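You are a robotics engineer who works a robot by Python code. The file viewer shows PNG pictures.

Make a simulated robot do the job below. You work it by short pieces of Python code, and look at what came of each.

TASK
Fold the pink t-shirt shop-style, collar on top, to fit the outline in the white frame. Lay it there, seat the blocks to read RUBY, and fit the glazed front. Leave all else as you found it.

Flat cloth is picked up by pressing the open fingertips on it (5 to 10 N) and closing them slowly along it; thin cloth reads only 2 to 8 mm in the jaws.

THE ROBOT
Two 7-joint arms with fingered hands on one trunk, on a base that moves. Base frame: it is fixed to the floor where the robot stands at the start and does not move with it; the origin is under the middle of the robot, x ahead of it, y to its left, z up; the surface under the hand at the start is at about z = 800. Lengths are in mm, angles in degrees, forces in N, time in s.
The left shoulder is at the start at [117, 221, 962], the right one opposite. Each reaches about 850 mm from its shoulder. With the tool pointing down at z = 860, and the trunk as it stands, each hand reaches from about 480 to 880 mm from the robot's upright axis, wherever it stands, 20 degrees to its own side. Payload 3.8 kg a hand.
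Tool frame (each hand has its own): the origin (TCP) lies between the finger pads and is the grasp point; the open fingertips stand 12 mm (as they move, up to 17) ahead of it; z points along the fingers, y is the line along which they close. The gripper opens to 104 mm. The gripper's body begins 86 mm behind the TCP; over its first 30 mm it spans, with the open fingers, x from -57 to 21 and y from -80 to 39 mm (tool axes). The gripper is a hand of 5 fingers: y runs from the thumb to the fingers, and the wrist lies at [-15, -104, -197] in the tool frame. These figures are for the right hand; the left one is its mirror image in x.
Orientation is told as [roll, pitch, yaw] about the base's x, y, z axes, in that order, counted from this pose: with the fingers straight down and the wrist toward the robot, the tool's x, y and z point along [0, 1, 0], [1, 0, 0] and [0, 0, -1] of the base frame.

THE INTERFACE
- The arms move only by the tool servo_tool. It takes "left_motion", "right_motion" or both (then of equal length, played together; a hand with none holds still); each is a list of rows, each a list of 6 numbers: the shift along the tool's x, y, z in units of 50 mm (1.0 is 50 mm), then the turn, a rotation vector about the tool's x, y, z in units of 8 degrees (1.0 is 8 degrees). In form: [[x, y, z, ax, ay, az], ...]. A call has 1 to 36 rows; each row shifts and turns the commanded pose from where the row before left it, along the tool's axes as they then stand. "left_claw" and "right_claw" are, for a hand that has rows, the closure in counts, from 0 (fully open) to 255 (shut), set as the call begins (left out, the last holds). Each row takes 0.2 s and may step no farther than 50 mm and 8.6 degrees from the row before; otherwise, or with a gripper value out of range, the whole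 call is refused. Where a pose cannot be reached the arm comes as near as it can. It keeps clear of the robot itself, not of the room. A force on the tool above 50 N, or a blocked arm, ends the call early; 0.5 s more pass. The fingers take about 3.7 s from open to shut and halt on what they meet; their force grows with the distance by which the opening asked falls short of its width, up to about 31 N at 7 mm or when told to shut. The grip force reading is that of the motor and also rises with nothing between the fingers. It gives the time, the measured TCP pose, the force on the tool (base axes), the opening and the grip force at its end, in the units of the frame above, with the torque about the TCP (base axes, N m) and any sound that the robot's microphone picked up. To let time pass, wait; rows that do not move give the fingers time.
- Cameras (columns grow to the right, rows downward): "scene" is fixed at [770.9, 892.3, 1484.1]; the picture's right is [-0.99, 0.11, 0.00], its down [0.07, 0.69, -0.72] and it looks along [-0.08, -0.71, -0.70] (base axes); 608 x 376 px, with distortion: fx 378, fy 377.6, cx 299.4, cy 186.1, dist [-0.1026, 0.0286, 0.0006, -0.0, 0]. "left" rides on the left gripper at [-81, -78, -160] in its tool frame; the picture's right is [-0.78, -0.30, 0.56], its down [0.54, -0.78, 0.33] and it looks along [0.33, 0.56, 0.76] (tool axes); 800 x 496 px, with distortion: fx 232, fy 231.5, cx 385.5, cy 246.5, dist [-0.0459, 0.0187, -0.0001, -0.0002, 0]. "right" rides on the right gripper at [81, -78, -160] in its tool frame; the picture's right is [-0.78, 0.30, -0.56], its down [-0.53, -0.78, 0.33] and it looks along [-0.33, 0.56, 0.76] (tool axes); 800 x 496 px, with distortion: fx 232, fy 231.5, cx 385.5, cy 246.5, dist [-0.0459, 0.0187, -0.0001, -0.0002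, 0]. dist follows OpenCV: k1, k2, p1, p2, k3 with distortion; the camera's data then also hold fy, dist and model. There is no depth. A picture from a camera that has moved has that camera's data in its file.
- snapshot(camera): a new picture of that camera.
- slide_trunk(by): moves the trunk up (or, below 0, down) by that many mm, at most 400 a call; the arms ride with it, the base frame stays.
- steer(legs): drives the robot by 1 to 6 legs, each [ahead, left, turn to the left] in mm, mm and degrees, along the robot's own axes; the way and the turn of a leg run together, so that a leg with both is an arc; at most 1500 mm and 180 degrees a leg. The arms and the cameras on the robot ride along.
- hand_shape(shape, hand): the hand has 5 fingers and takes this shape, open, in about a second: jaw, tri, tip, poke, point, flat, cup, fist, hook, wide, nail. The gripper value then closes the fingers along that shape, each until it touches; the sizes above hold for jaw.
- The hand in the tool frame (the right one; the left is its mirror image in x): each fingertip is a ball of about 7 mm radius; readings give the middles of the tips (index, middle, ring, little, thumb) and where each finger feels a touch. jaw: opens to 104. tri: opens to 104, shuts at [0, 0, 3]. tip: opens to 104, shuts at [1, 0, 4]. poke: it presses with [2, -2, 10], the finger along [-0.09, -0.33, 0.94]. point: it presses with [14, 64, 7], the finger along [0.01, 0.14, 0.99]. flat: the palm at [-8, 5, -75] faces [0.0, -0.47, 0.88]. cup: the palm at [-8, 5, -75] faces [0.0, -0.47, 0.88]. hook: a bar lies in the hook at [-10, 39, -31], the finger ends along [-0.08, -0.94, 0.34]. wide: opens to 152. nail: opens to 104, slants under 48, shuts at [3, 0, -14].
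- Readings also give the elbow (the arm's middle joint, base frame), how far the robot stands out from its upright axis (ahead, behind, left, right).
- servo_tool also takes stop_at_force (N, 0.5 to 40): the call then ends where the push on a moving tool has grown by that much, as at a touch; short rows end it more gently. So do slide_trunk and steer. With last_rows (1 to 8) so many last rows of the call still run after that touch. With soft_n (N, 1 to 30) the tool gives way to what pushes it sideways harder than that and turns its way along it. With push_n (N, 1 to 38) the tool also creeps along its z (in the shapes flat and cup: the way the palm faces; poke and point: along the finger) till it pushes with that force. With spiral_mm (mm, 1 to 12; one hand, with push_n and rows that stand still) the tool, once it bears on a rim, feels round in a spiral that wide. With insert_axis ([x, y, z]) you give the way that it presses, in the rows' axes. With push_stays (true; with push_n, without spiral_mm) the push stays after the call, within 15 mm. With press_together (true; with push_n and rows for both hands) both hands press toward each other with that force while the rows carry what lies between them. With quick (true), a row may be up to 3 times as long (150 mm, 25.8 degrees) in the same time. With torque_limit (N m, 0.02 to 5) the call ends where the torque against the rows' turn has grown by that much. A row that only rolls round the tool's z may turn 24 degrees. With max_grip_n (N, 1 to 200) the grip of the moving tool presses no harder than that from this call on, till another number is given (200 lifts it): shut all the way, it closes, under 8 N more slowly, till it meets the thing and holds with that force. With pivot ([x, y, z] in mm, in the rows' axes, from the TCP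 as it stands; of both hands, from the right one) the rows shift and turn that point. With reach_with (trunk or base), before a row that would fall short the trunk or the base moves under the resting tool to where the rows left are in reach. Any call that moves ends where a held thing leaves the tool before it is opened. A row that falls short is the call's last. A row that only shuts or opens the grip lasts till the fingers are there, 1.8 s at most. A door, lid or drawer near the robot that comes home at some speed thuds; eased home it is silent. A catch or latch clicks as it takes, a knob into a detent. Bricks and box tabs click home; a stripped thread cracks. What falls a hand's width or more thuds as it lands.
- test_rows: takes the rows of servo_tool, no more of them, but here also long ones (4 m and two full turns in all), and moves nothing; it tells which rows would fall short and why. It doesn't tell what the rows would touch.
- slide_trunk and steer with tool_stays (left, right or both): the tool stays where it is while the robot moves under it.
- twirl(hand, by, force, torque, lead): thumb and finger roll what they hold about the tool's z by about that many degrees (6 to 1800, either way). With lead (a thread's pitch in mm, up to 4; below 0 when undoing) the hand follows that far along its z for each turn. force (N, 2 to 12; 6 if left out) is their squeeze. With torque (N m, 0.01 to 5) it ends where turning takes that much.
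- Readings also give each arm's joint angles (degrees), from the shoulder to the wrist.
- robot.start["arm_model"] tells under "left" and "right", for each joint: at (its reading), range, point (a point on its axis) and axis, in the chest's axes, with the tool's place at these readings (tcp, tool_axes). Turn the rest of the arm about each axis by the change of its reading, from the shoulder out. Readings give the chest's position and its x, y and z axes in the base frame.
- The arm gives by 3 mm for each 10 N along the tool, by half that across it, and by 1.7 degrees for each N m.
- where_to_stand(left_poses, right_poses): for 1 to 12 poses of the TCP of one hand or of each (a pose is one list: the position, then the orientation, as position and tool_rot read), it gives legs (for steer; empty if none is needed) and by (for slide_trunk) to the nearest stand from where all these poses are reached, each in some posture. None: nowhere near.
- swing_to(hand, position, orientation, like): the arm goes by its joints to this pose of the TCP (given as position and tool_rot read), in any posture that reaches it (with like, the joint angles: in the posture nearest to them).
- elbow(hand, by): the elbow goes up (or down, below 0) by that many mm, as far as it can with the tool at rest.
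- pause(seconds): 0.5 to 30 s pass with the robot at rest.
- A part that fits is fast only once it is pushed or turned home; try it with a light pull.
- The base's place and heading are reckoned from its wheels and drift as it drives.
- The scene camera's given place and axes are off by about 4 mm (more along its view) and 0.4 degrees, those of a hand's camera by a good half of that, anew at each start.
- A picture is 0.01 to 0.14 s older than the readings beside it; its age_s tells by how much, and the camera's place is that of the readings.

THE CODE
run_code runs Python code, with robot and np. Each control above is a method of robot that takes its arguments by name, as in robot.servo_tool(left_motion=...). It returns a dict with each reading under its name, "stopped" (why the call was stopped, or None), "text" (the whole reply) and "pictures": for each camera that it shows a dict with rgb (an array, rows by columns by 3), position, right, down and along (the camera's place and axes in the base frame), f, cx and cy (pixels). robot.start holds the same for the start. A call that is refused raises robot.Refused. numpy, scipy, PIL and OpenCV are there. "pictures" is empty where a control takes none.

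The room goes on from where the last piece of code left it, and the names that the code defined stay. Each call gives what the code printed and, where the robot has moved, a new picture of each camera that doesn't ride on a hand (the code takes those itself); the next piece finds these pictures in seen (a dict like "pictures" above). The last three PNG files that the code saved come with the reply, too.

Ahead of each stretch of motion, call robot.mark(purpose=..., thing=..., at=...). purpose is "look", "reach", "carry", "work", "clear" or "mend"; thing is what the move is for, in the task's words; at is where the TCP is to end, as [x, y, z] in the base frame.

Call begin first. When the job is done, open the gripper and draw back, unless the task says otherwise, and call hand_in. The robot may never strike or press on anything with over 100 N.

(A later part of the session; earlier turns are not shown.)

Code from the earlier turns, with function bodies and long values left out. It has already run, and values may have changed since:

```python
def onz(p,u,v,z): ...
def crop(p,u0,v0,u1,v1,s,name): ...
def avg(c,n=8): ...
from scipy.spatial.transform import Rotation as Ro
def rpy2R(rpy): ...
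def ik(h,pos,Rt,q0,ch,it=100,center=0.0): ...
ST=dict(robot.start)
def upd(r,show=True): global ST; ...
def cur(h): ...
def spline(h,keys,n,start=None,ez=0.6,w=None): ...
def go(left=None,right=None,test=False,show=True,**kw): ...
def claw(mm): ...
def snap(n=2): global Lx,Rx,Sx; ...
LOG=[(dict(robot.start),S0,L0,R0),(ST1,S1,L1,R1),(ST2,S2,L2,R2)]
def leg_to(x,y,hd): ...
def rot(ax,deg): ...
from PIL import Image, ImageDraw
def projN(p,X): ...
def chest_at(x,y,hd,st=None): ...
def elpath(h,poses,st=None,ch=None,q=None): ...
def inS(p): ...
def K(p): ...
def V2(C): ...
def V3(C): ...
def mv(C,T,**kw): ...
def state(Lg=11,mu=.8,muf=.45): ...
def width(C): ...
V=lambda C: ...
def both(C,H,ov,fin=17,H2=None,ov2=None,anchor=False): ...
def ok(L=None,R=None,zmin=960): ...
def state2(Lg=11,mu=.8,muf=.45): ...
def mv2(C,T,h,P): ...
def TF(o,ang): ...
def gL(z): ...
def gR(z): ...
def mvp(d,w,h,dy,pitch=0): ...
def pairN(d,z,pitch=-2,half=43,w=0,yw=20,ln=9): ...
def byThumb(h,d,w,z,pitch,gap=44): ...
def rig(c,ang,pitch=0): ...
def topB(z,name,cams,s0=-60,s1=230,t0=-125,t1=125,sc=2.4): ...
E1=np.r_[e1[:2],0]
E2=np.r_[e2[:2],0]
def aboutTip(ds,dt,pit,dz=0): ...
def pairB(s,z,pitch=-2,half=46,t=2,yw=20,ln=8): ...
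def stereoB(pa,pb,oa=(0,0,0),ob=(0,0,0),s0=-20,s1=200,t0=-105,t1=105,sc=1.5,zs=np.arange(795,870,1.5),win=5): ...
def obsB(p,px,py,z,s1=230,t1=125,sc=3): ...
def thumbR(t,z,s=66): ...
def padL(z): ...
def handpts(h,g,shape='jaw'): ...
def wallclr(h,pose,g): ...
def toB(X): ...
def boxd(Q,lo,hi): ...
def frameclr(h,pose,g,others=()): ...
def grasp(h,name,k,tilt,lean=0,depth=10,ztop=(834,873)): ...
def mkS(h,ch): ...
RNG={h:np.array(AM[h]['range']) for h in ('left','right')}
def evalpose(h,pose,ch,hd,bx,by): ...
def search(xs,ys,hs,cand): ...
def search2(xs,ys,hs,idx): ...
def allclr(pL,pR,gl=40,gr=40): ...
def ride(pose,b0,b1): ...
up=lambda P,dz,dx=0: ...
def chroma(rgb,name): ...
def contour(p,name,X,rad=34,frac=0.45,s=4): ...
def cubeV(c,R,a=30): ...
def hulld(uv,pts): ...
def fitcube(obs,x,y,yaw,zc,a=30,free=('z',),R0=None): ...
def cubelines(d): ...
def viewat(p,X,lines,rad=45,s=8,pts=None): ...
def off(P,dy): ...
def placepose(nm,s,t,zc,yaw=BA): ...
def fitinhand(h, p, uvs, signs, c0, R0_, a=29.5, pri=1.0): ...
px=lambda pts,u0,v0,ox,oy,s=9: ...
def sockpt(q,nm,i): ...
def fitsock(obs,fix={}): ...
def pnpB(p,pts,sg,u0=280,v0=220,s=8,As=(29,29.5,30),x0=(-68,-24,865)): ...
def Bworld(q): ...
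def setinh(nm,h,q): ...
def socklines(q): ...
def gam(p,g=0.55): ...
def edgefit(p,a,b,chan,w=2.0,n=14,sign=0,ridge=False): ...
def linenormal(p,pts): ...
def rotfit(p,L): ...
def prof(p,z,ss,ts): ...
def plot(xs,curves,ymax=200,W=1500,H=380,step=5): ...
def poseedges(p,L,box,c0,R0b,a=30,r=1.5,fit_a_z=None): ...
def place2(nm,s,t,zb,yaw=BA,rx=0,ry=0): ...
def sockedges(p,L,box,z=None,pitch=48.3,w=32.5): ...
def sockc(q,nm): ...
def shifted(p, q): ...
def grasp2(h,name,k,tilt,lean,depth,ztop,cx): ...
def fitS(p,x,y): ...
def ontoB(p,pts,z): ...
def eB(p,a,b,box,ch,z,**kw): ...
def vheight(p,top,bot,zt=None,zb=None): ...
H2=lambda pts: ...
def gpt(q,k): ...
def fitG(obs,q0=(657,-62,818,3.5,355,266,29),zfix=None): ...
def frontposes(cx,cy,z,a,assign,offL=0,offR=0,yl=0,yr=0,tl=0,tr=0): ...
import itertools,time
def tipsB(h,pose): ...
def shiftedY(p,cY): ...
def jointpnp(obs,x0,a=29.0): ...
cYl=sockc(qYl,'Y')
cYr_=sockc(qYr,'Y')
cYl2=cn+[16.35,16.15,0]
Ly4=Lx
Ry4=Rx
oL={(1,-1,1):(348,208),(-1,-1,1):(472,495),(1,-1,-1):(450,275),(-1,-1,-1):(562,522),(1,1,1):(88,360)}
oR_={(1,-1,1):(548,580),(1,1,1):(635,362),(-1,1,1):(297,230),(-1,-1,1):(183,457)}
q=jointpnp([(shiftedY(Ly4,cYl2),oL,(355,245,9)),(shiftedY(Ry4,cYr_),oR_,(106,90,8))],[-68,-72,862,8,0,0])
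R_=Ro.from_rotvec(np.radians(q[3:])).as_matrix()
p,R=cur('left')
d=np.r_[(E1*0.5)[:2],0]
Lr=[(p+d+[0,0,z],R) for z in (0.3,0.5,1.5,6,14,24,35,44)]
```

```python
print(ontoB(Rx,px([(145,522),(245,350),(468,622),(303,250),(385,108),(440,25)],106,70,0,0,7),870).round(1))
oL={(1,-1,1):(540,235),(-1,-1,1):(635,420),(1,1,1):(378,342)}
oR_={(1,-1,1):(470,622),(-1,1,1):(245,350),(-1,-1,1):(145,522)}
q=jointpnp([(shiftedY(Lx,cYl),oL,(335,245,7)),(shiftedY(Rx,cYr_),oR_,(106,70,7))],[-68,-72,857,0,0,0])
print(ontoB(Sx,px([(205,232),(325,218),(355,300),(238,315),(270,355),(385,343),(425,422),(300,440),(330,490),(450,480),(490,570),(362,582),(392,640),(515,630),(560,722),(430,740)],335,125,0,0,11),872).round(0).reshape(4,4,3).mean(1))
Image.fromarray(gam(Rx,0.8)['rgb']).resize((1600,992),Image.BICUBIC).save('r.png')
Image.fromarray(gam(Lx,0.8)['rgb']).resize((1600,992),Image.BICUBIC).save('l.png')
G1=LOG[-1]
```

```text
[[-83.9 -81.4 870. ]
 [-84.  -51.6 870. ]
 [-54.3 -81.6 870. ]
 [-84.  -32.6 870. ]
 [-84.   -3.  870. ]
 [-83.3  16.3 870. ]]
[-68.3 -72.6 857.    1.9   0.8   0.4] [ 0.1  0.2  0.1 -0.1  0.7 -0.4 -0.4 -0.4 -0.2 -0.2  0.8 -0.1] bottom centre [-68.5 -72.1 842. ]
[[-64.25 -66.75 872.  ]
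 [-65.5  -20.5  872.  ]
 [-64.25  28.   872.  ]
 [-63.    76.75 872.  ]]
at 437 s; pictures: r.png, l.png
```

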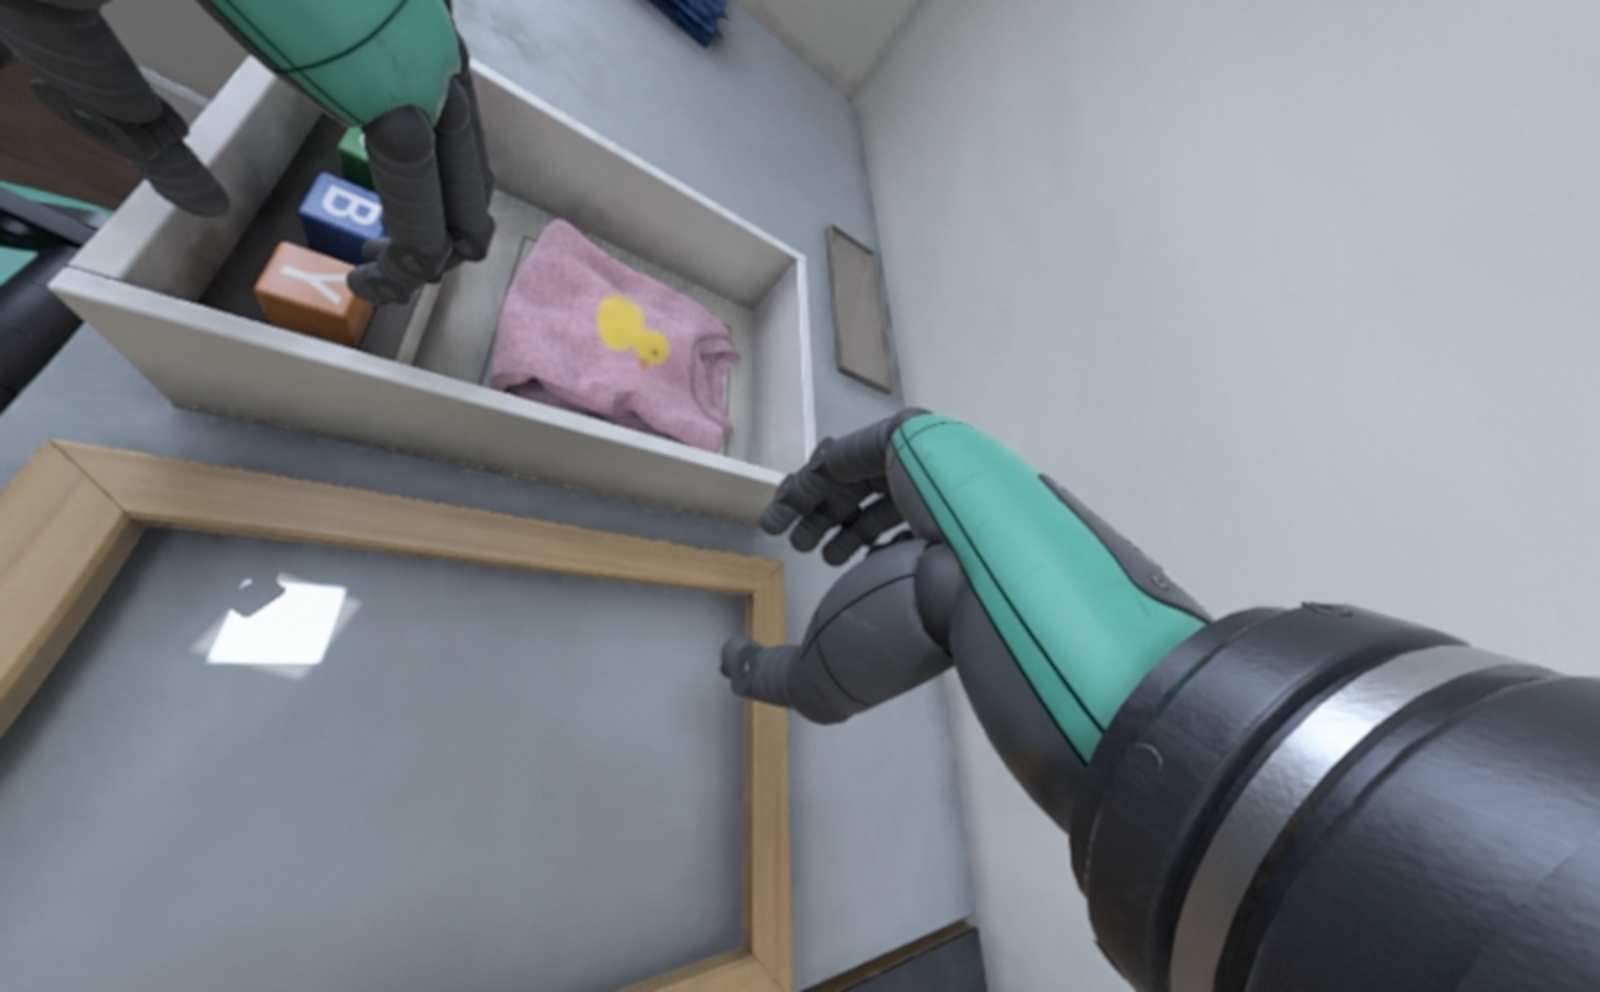

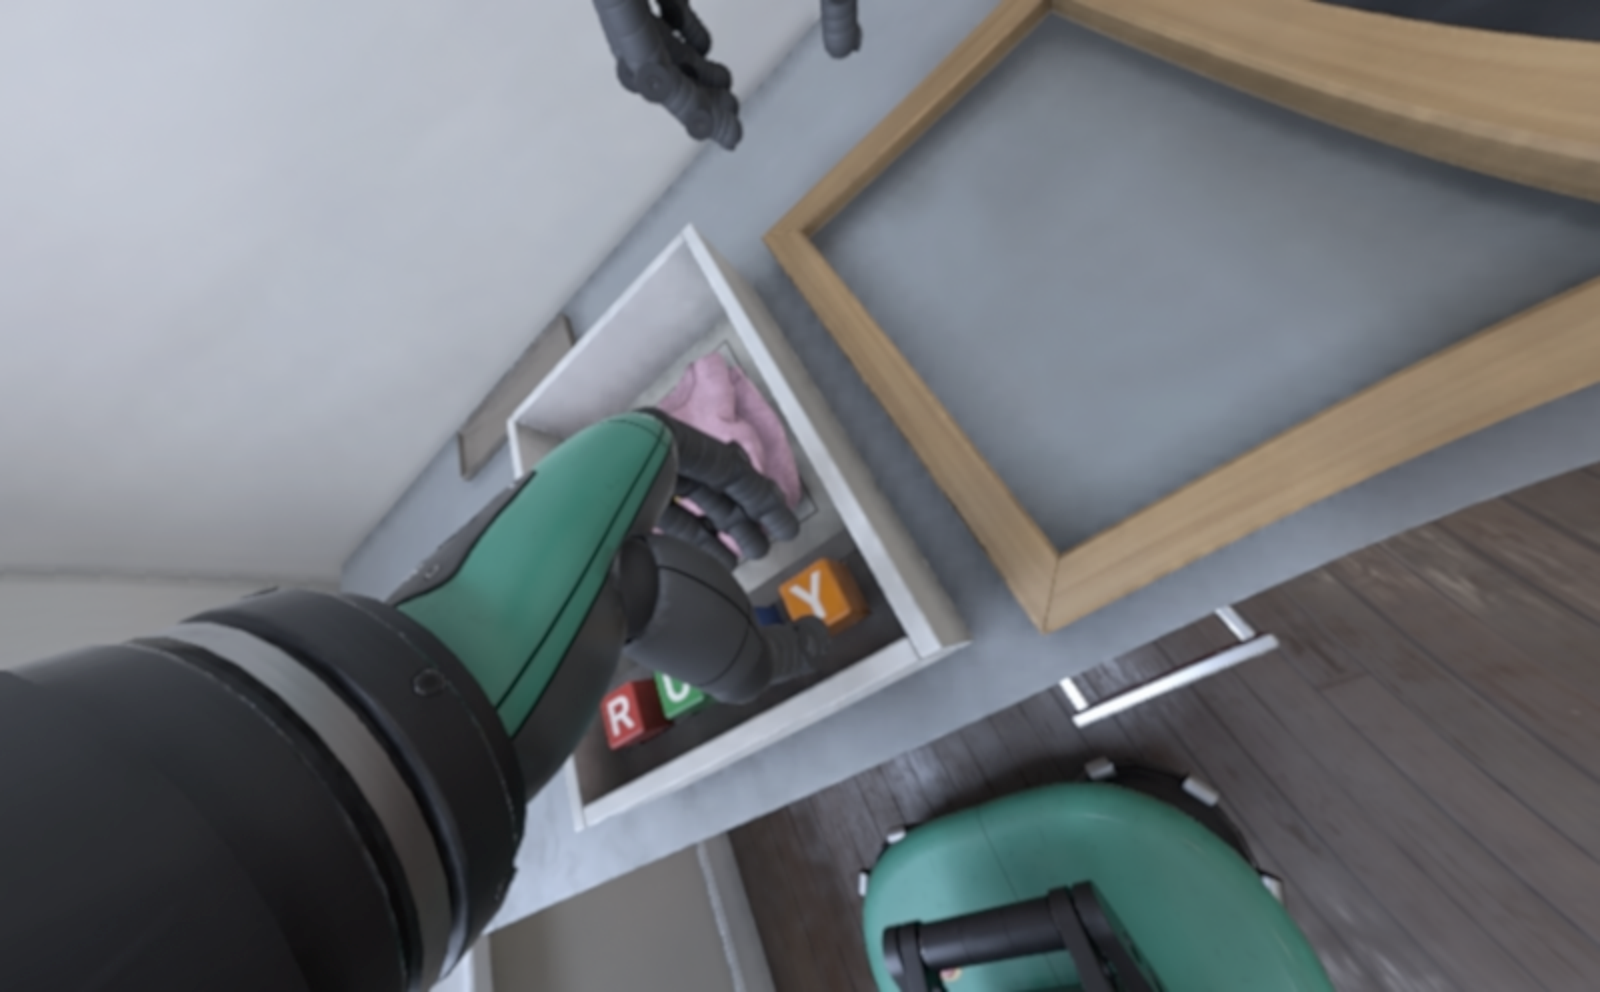

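```python
Lg=avg('left',40); Rg_=avg('right',40)
crop(gam(Lg,0.8),640,0,800,120,8,'l.png'); crop(gam(Rg_,0.8),0,205,130,330,9,'r.png')
obsG=[(Rg_,{'NL':(52,439),'nl':(127,514),'FL':(783,560),'fl':(755,593),'fr':(752,953)}),(Lg,{'NL':(1044,633),'nl':(1059,555),'FL':(763,237),'fl':(802,232),'fr':(1050,2)})]
qG=fitG(obsG)
obsW=[(Rg_,{'NR':(48,286),'FL':(805,256),'nr':(105,277)}),(Lg,{'NR':(944,648),'FR':(690,224),'FL':(508,420),'NL':(583,828),'nr':(906,638)})]
qW=fitG(obsW,(640,217,880,4.3,328,238,10))
```

```text
[656.1 -56.5 824.1   3.8 345.7 254.3  26. ] [-0.6  0.9  0.9  0.7 -0.4  0.9 -0.9 -0.5 -0.5 -1.6 -0.9  0.6 -0.2  1.3  0.2  0.2 -0.3 -0.7  0.1 -2.3]
[636.2 215.  885.4   4.2 319.2 223.2   8. ] [-1.2 -0.7 -1.6  0.7  1.2  1.7 -2.7 -0.3 -0.6  0.6  0.6 -1.5 -1.2  1.   2.1 -0. ]
at 437 s; pictures: l.png, r.png
```

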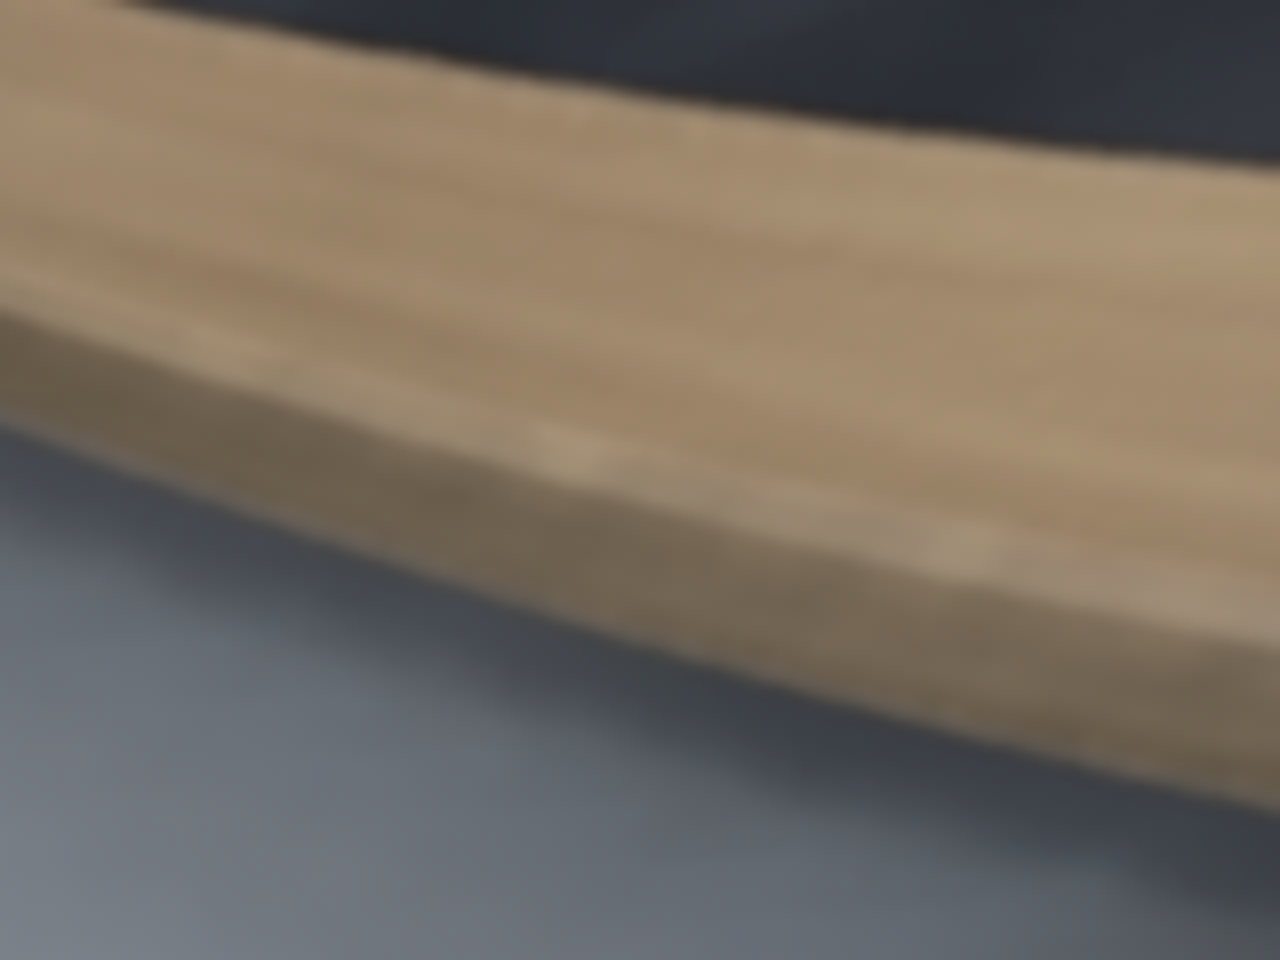

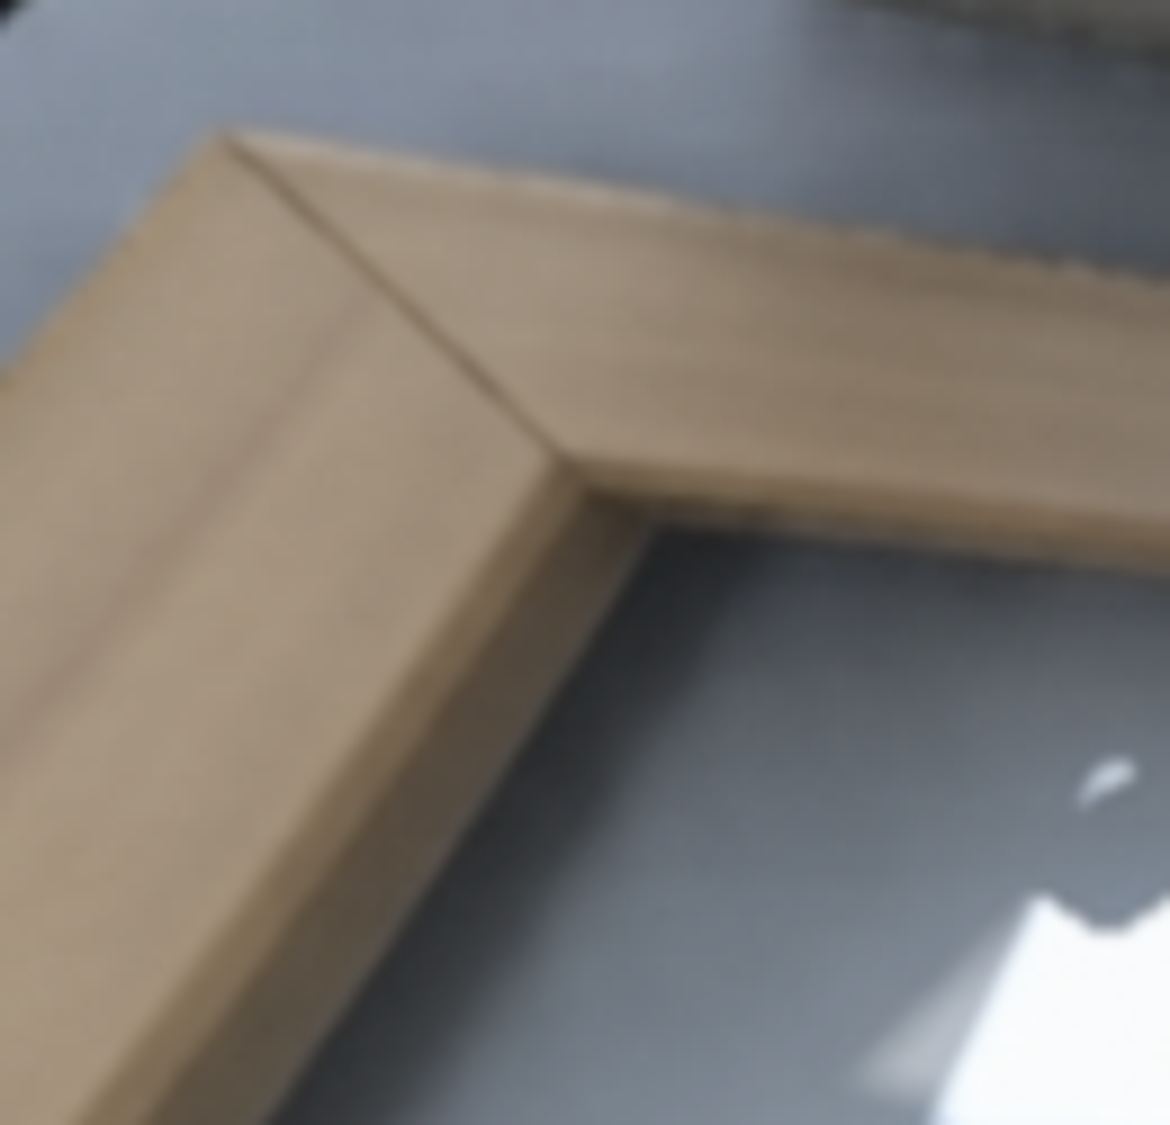

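```python
a_,b_,c_=px([(560,455),(590,490),(660,520)],0,205,0,0,9)
print(vheight(Rg_,b_,c_,zt=816)); print(onz(Rg_,*a_,818.5).round(1),onz(Rg_,*b_,816).round(1))
a_,b_=H2([(48,286),(175,405)]); print(vheight(Rg_,a_,b_,zb=799))
a_,b_=H2([(944,648),(972,641)]); print(vheight(Lg,a_,b_,zb=799))
def evalpath(h,poses,ch,hd,bx0,by0):
    m,q,el=evalpose(h,poses[0],ch,hd,bx0,by0); out=[m]
    if m<-3: return m,out
    for p_,R_ in poses[1:]:
        q,e,er,el=ik(h,p_,R_,q,ch,it=60)
        if e>1.5: return -e,out
        m=min((q-RNG[h][:,0]).min(),(RNG[h][:,1]-q).min(),q[3]-18); Q=toB(el[None])[0]
        zc=955 if (Q[0]>-190 and abs(Q[1])<190) else (890 if el[0]>380 else 700)
        out.append(min(m,(el[2]-zc)/2))
    return min(out),out
res=[]
for o in (30,55):
  for tl,tr in ((0,0),(6,-6),(6,6),(-6,-6)):
    for bx0,by0,hd in itertools.product((0,30,60),(0,40,80,120),(4,12,20,28)):
        ch=chest_at(bx0,by0,hd)
        PS=[frontposes(cx,cy,z,a,(-1,1),o,-o,0,0,tl,tr) for cx,cy,z,a in ((654,-57,815,3.6),(654,-57,915,3.6),(646,80,915,4),(639,219,915,4.4),(639,219,890,4.4))]
        ml,ol=evalpath('left',[P[0] for P in PS],ch,hd,bx0,by0)
        if ml<5: continue
        mr,or_=evalpath('right',[P[1] for P in PS],ch,hd,bx0,by0)
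        res.append((round(min(ml,mr)),o,tl,tr,bx0,by0,hd,np.round(ol).tolist(),np.round(or_).tolist()))
res.sort(key=lambda r:-r[0])
for r_ in res[:12]: print(r_)
print([r_ for r_ in res if r_[2]==0][:6])
```

```text
(array([500.4,  35.3, 816. ]), array([804.6]), array([-0.2,  0.4]))
[498.6  37.5 818.5] [500.4  35.3 816. ]
(array([482.2,  94.6, 799. ]), array([879.8]), array([ 0., -0.]))
(array([485.2,  92.9, 799. ]), array([872.1]), array([-0.1, -0.6]))
(22, 55, 6, -6, 0, 0, 20, [22.0, 22.0, 27.0, 29.0, 27.0], [46.0, 37.0, 38.0, 24.0, 27.0])
(21, 55, 6, -6, 30, 0, 20, [24.0, 24.0, 26.0, 23.0, 21.0], [45.0, 36.0, 37.0, 38.0, 39.0])
(19, 30, 6, -6, 30, 0, 20, [19.0, 19.0, 25.0, 24.0, 21.0], [45.0, 36.0, 37.0, 31.0, 34.0])
(18, 55, 6, -6, 0, 80, 12, [18.0, 18.0, 24.0, 23.0, 21.0], [47.0, 38.0, 39.0, 28.0, 31.0])
(17, 55, -6, -6, 0, 0, 20, [23.0, 24.0, 25.0, 19.0, 17.0], [46.0, 37.0, 38.0, 24.0, 27.0])
(16, 30, 0, 0, 30, 0, 20, [19.0, 20.0, 26.0, 18.0, 16.0], [45.0, 36.0, 37.0, 18.0, 22.0])
(16, 55, 0, 0, 30, 0, 20, [24.0, 25.0, 24.0, 18.0, 16.0], [45.0, 36.0, 37.0, 27.0, 30.0])
(16, 55, 0, 0, 30, 40, 20, [16.0, 17.0, 25.0, 18.0, 16.0], [44.0, 35.0, 36.0, 38.0, 40.0])
(16, 55, 0, 0, 60, 0, 28, [16.0, 17.0, 25.0, 19.0, 17.0], [42.0, 33.0, 32.0, 32.0, 34.0])
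(16, 55, 6, -6, 30, 40, 20, [16.0, 16.0, 24.0, 23.0, 21.0], [45.0, 36.0, 37.0, 38.0, 40.0])
(16, 55, 6, 6, 30, 40, 20, [16.0, 16.0, 24.0, 23.0, 21.0], [44.0, 35.0, 35.0, 26.0, 30.0])
(16, 55, -6, -6, 0, 40, 20, [16.0, 17.0, 26.0, 19.0, 17.0], [46.0, 37.0, 38.0, 36.0, 38.0])
[(16, 30, 0, 0, 30, 0, 20, [19.0, 20.0, 26.0, 18.0, 16.0], [45.0, 36.0, 37.0, 18.0, 22.0]), (16, 55, 0, 0, 30, 0, 20, [24.0, 25.0, 24.0, 18.0, 16.0], [45.0, 36.0, 37.0, 27.0, 30.0]), (16, 55, 0, 0, 30, 40, 20, [16.0, 17.0, 25.0, 18.0, 16.0], [44.0, 35.0, 36.0, 38.0, 40.0]), (16, 55, 0, 0, 60, 0, 28, [16.0, 17.0, 25.0, 19.0, 17.0], [42.0, 33.0, 32.0, 32.0, 34.0]), (15, 55, 0, 0, 0, 40, 20, [15.0, 16.0, 25.0, 24.0, 22.0], [45.0, 36.0, 37.0, 24.0, 27.0]), (15, 55, 0, 0, 30, 0, 28, [15.0, 15.0, 25.0, 25.0, 23.0], [43.0, 34.0, 35.0, 35.0, 37.0])]
at 437 s; pictures: none, as the robot has not moved
```

```python
GG=(25,22,20)
lg=leg_to(*GG); print(lg); bb=ST['robot x, y, heading']
for h in ('left','right'): print(ride(cur(h),bb,GG)[0].round(), ride((np.array(ST[h+'_elbow']),np.eye(3)),bb,GG)[0].round())
print(ST['stands out'])
robot.mark(purpose='reach',thing='glazed front',at=ride(cur('left'),bb,GG)[0].round().tolist())
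upd(robot.steer(legs=[lg])); print(ST['robot x, y, heading'])
snap(16); G2=LOG[-1]
Image.fromarray(gam(Rx,0.8)['rgb']).resize((1600,992),Image.BICUBIC).save('r.png')
Image.fromarray(gam(Lx,0.8)['rgb']).resize((1600,992),Image.BICUBIC).save('l.png')
```

```text
[-69.73492588716431, -263.53888088378363, 18.3]
[539.  23. 911.] [ 320.  306. 1100.]
[756. -17. 949.] [ 497. -225. 1001.]
[740.0, 340.0, 330.0, 460.0]
t 439.8 stopped: None
  left [538.5, 20.2, 911.2] [0.3, 6.9, 20.4] F [-0.4, -0.3, -0.3] gap 33.7 gf 0.1 el [320.2, 303.8, 1100.0] q [142.1, -4.7, -89.3, 84.5, 89.3, -91.0, 89.4]
  right [756.2, -20.9, 949.4] [0.2, 0.1, 90.6] F [-0.8, -0.2, -0.1] gap 45.5 gf 0.0 el [495.9, -228.0, 1001.0] q [119.9, 40.8, -62.3, 49.9, 105.4, -98.6, -53.6]
 extra {'stops so far': 1}
[30.4, 19.0, 19.8]
at 440 s; pictures: scene, r.png, l.png
```

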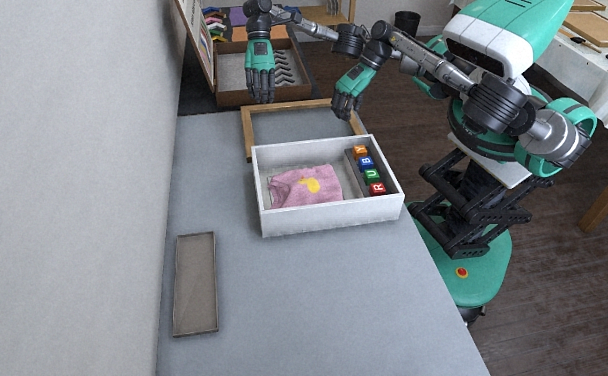

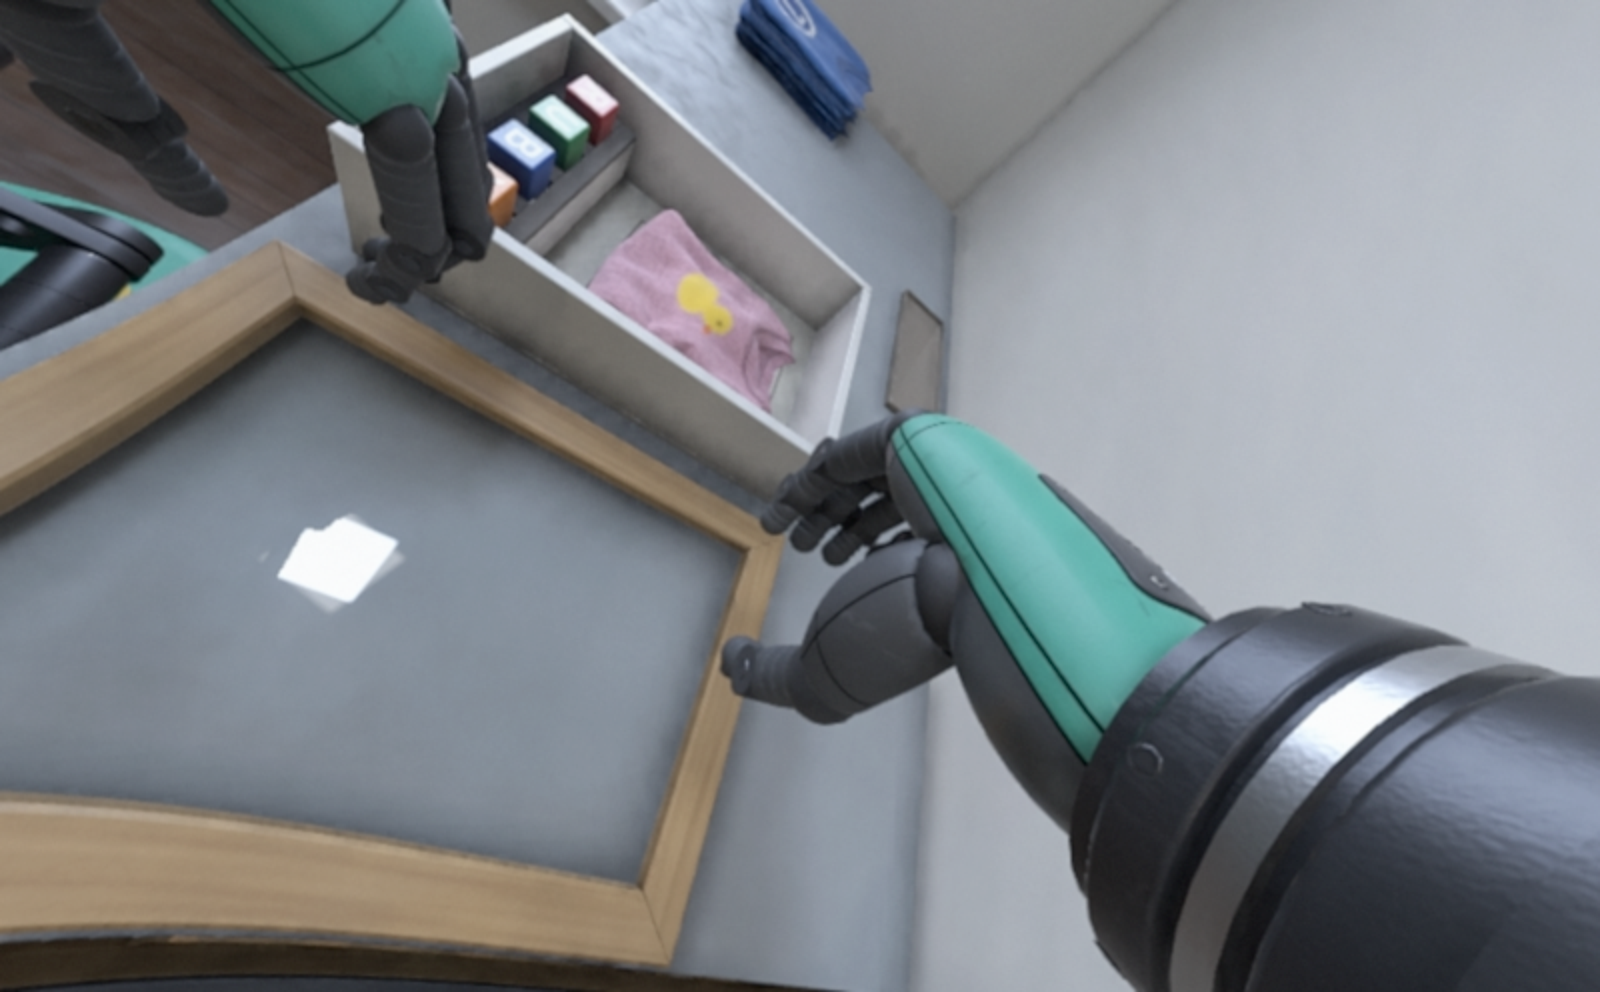

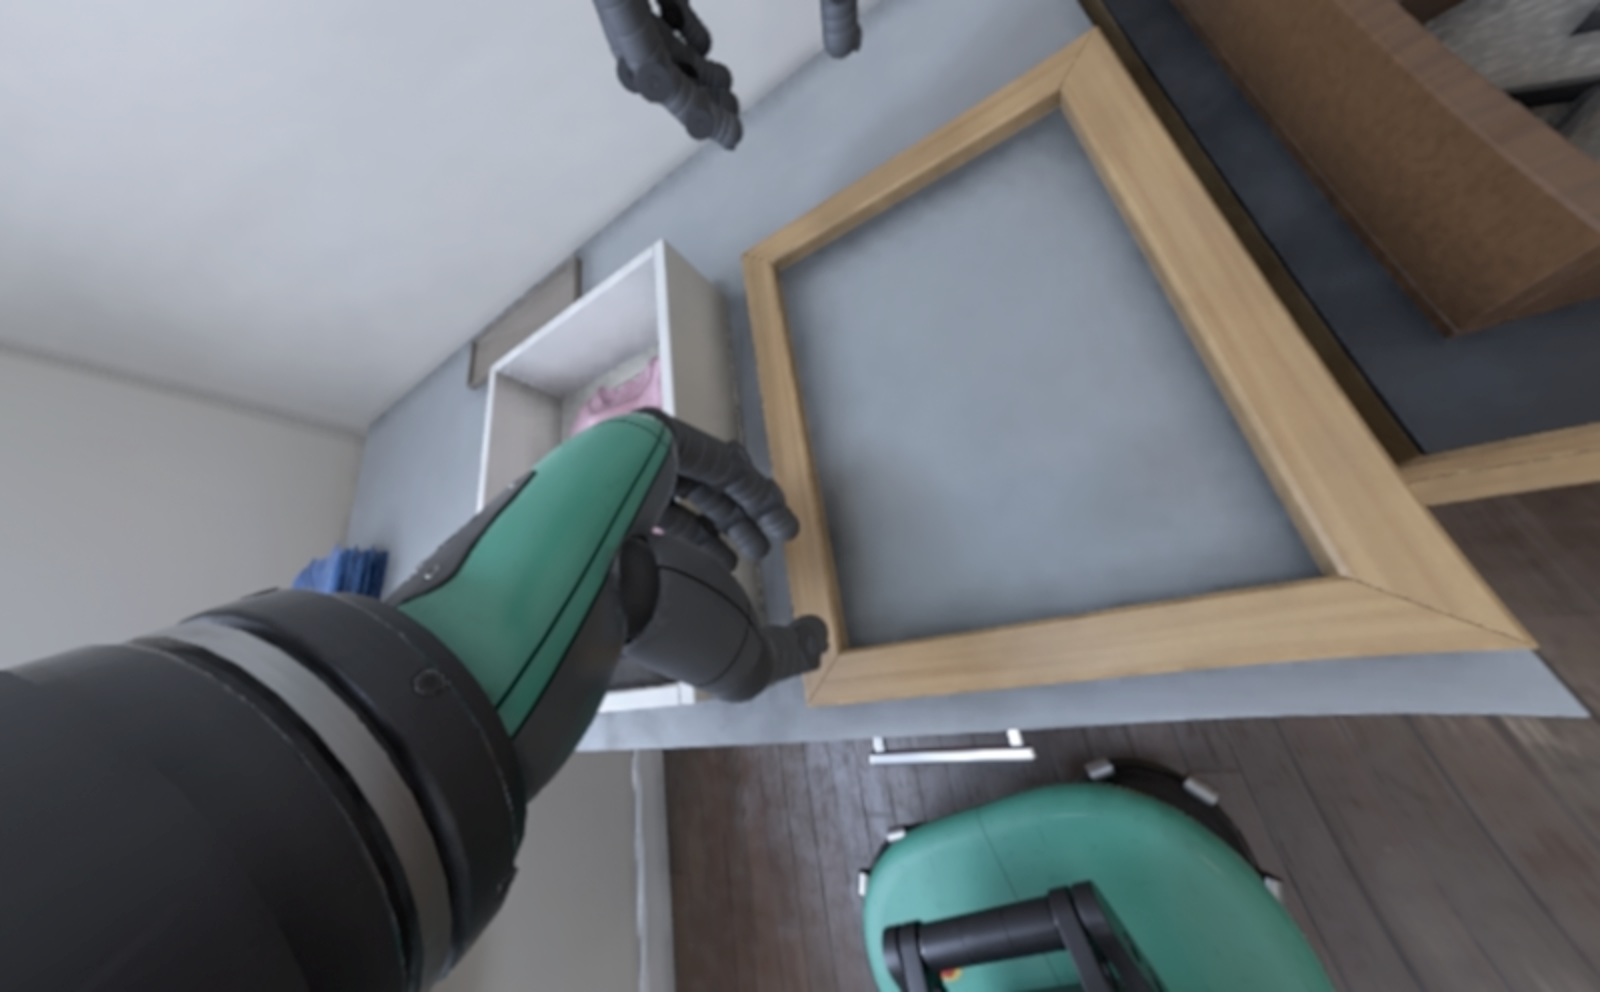

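```python
L2,R2=G2[2],G2[3]
oGR=(R2,{'NL':(279,239),'nl':(294,297),'fl':(750,548),'fr':(641,887),'FR':(669,967)})
oGL=(L2,{'NL':(807,705),'nl':(840,651),'FL':(742,254),'fl':(773,263),'FR':(1097,27),'fr':(1061,94),'NR':(1538,649),'nr':(1340,574)})
qG=fitG([oGR,oGL]); qGl=fitG([oGL],zfix=820); qGr=fitG([oGR],zfix=820)
oWR=(R2,{'NL':(569,13),'nl':(573,32),'FL':(871,287),'fl':(862,288),'NR':(328,126)})
oWL=(L2,{'FR':(662,239),'fr':(654,251),'FL':(491,367),'NR':(694,703)})
q0=(640,217,880,4.3,328,238,10)
qW=fitG([oWR,oWL],q0); fitG([oWR,oWL],q0,zfix=880); fitG([oWR],q0,zfix=880); fitG([oWL],q0,zfix=880)
crop(Sx,230,90,420,245,7,'s.png')
```

```text
[659.7 -56.3 825.    4.1 346.4 258.5  27.3] [-1.7 -0.1  0.7  2.3 -0.8  0.2  0.   1.3 -0.4 -0.7 -1.4  0.9 -0.4  0.  -1.   0.4 -0.6 -0.3  0.3  0.8 -0.2 -1.8 -0.1 -0.4 -0.5  0.6]
[662.3 -56.5 820.    4.1 352.5 262.4  27.9] [-0.5  0.8  0.6 -0.2 -0.4  0.4  0.2 -0.3  0.6  1.1  0.  -1.4  0.1 -0.6 -0.5  0.5 -0. ]
[659.  -54.6 820.    3.8 354.1 262.8  27.6] [-0.9 -1.2  1.2  0.9 -0.1  0.3  0.3  1.1 -0.4 -1.   0. ]
[640.3 220.3 883.7   3.7 321.5 232.9   9.8] [-0.9  1.   0.1 -1.3  0.4  0.1  0.7 -0.8 -0.5  1.2  0.9 -0.5  0.4  1.6 -0.4 -1.  -1.5 -0.1]
[641.  225.4 880.    3.9 328.1 237.    9.7] [-0.9  1.2  0.1 -1.2  1.   0.5  1.4 -0.4  0.   2.4  0.8  0.   0.4  2.  -0.5 -0.3 -0.9  1.5  0.2]
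[639.2 226.1 880.    3.6 326.9 235.3  11.5] [-0.8  0.9  0.6 -0.3  0.4  0.3 -0.  -0.7 -0.1 -0.1  0. ]
[641.3 224.  880.    4.5 328.6 233.4   7.6] [-0.3  0.   0.3  0.2 -0.2 -0.2  0.1 -0.   0. ]
at 440 s; pictures: s.png
```

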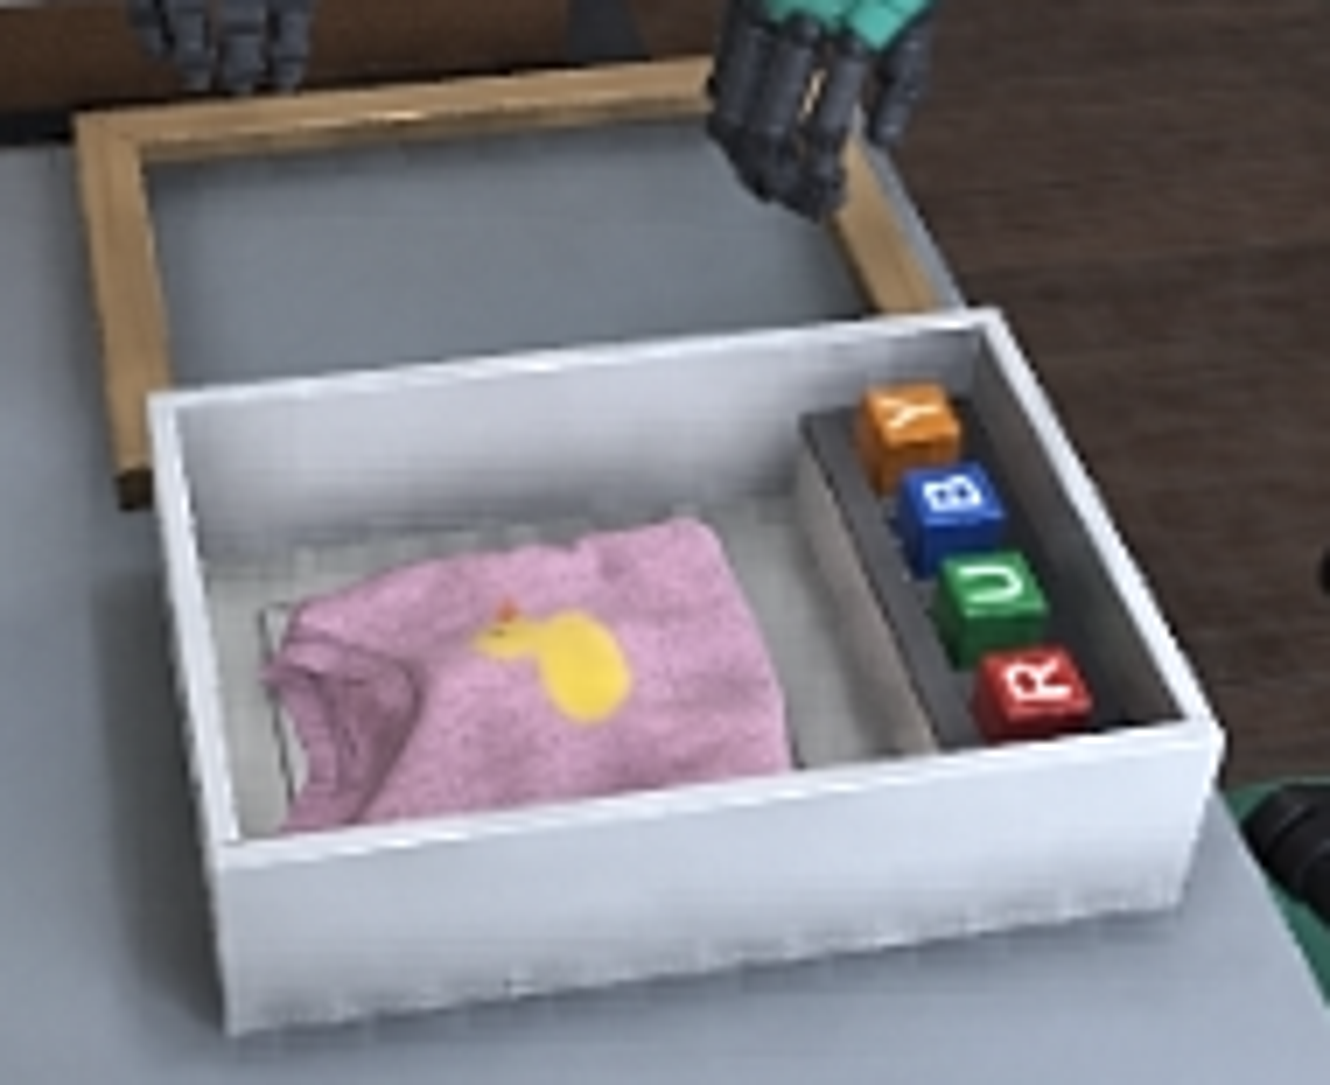

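```python
def fp(cx,cy,zl,zr,a,o=45):
    Q=rot([0,0,1],a); R_=rpy2R([0,0,a])
    return (np.array([cx,cy,zl])+Q@[-161.5,o-8,0],R_),(np.array([cx,cy,zr])+Q@[161.5,-o+8,0],R_)
# the pinch's middle lies 8 mm to the little-finger side of the TCP
hL,hR=fp(660.5,-55.5,856,856,4.0)
Lr=spline('left',[up(hL,32),hL],16,w=[3,1]); Rr=spline('right',[up(hR,40),hR],16,w=[5,1])
print(hL[0],hR[0],ok(Lr,Rr),min(allclr(a,b,48,48) for a,b in zip(Lr,Rr)),min(frameclr('left',a,48) for a in Lr)); _=go(Lr,Rr,test=True)
E,Qs,e=elpath('right',Rr); print(E[::3].round())
```

```text
left err 0.0 lowest elbow [ 334.  301. 1073.] max y 303.0 end [ 334.  301. 1073.] q end [136.  -6. -89. 100.  76. -85.  92.] max q4 100.0
right err 0.0 lowest elbow [ 480. -261.  892.] max y -230.0 end [ 480. -261.  892.] q end [ 89.  45. -35.  80.  43. -90.  29.] max q4 80.0
hands 173
[496.81241635 -29.85580065 856.        ] [824.18758365 -81.14419935 856.        ] True 129.30749954891922 41.18705791994267
every row is in reach
left fingertips at the last pose, as now bent (base frame): [[521.0, -35.0, 852.0], [520.0, -18.0, 852.0], [519.0, -1.0, 855.0], [520.0, 14.0, 868.0], [472.0, -32.0, 853.0]]
right fingertips at the last pose, as now bent (base frame): [[853.0, -73.0, 852.0], [855.0, -90.0, 853.0], [856.0, -106.0, 856.0], [860.0, -121.0, 868.0], [793.0, -83.0, 853.0]]
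left_motion max step 8.5 1.9
right_motion max step 13.0 8.4
[[ 496. -230.  997.]
 [ 495. -241.  975.]
 [ 493. -249.  946.]
 [ 489. -255.  925.]
 [ 486. -259.  917.]
 [ 480. -261.  892.]]
at 440 s; pictures: scene
```

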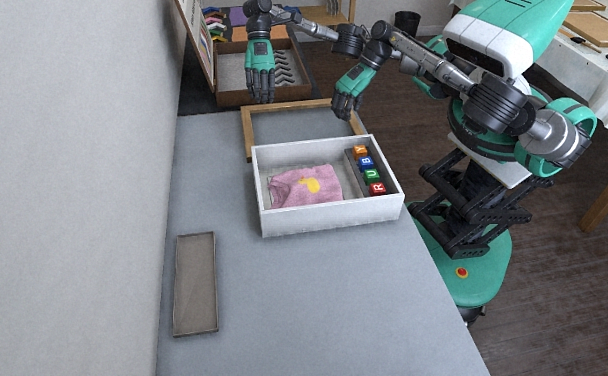

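```python
print(onz(L2,*H2([(1450,335)])[0],802).round(), onz(L2,*H2([(1180,10)])[0],802).round(), onz(L2,*H2([(1425,455)])[0],802).round())
B_=onz(L2,*H2([(1450,335)])[0],802)
for z in (850,870,890): print(z,projN(L2,np.array([B_[0],B_[1],z])))
print(onz(Sx,311,105,802).round(),onz(Sx,217,108,802).round()); print(vheight(Sx,np.array([311.,86]),np.array([311.,103]),zb=802))
print(robot.start['arm_model']['right'][0] if isinstance(robot.start['arm_model']['right'],list) else '')
print(ST['chest position'])
```

```text
[ 611. -233.  802.] [ 848. -215.  802.] [ 565. -212.  802.]
850 (np.float64(796.8193139235777), np.float64(121.86011215862982))
870 (np.float64(851.5172525573239), np.float64(89.76943320807848))
890 (np.float64(941.730786079384), np.float64(39.19649067438894))
[ 614. -191.  802.] [ 928. -208.  802.]
(array([ 612.8, -203.4,  802. ]), array([866.3]), array([0.4, 0. ]))

[107.0, 47.0, 972.8]
at 440 s; pictures: none, as the robot has not moved
```

```python
Lr=spline('left',[up(hL,32),hL],17,w=[3,1]); Rr=spline('right',[up(hR,40),hR],17,w=[5,1])
robot.mark(purpose='reach',thing='glazed front',at=hL[0].round().tolist())
go(Lr,Rr,left_claw=claw(47))
snap(16); G3=LOG[-1]
Image.fromarray(gam(Rx,0.8)['rgb']).resize((1600,992),Image.BICUBIC).save('r.png')
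Image.fromarray(gam(Lx,0.8)['rgb']).resize((1600,992),Image.BICUBIC).save('l.png')
```

```text
t 443.6 stopped: None
  left [496.6, -29.2, 856.0] [0.2, 0.1, 4.3] F [-0.2, -0.2, -0.4] gap 46.2 gf 0.1 el [325.2, 298.3, 1090.9] q [140.5, -6.2, -91.8, 99.4, 79.4, -81.5, 93.1]
  right [824.2, -80.7, 856.3] [0.0, 0.0, 3.9] F [-0.7, -0.1, 0.0] gap 45.5 gf 0.1 el [469.2, -298.0, 969.1] q [114.1, 56.4, -76.0, 79.7, 64.9, -76.0, 39.0]
 extra {"left joints allow a turn about the tool's z of": [150.0, -50.0], "right joints allow a turn about the tool's z of": [90.0, -80.0], 'stops so far': 1}
at 444 s; pictures: scene, r.png, l.png
```

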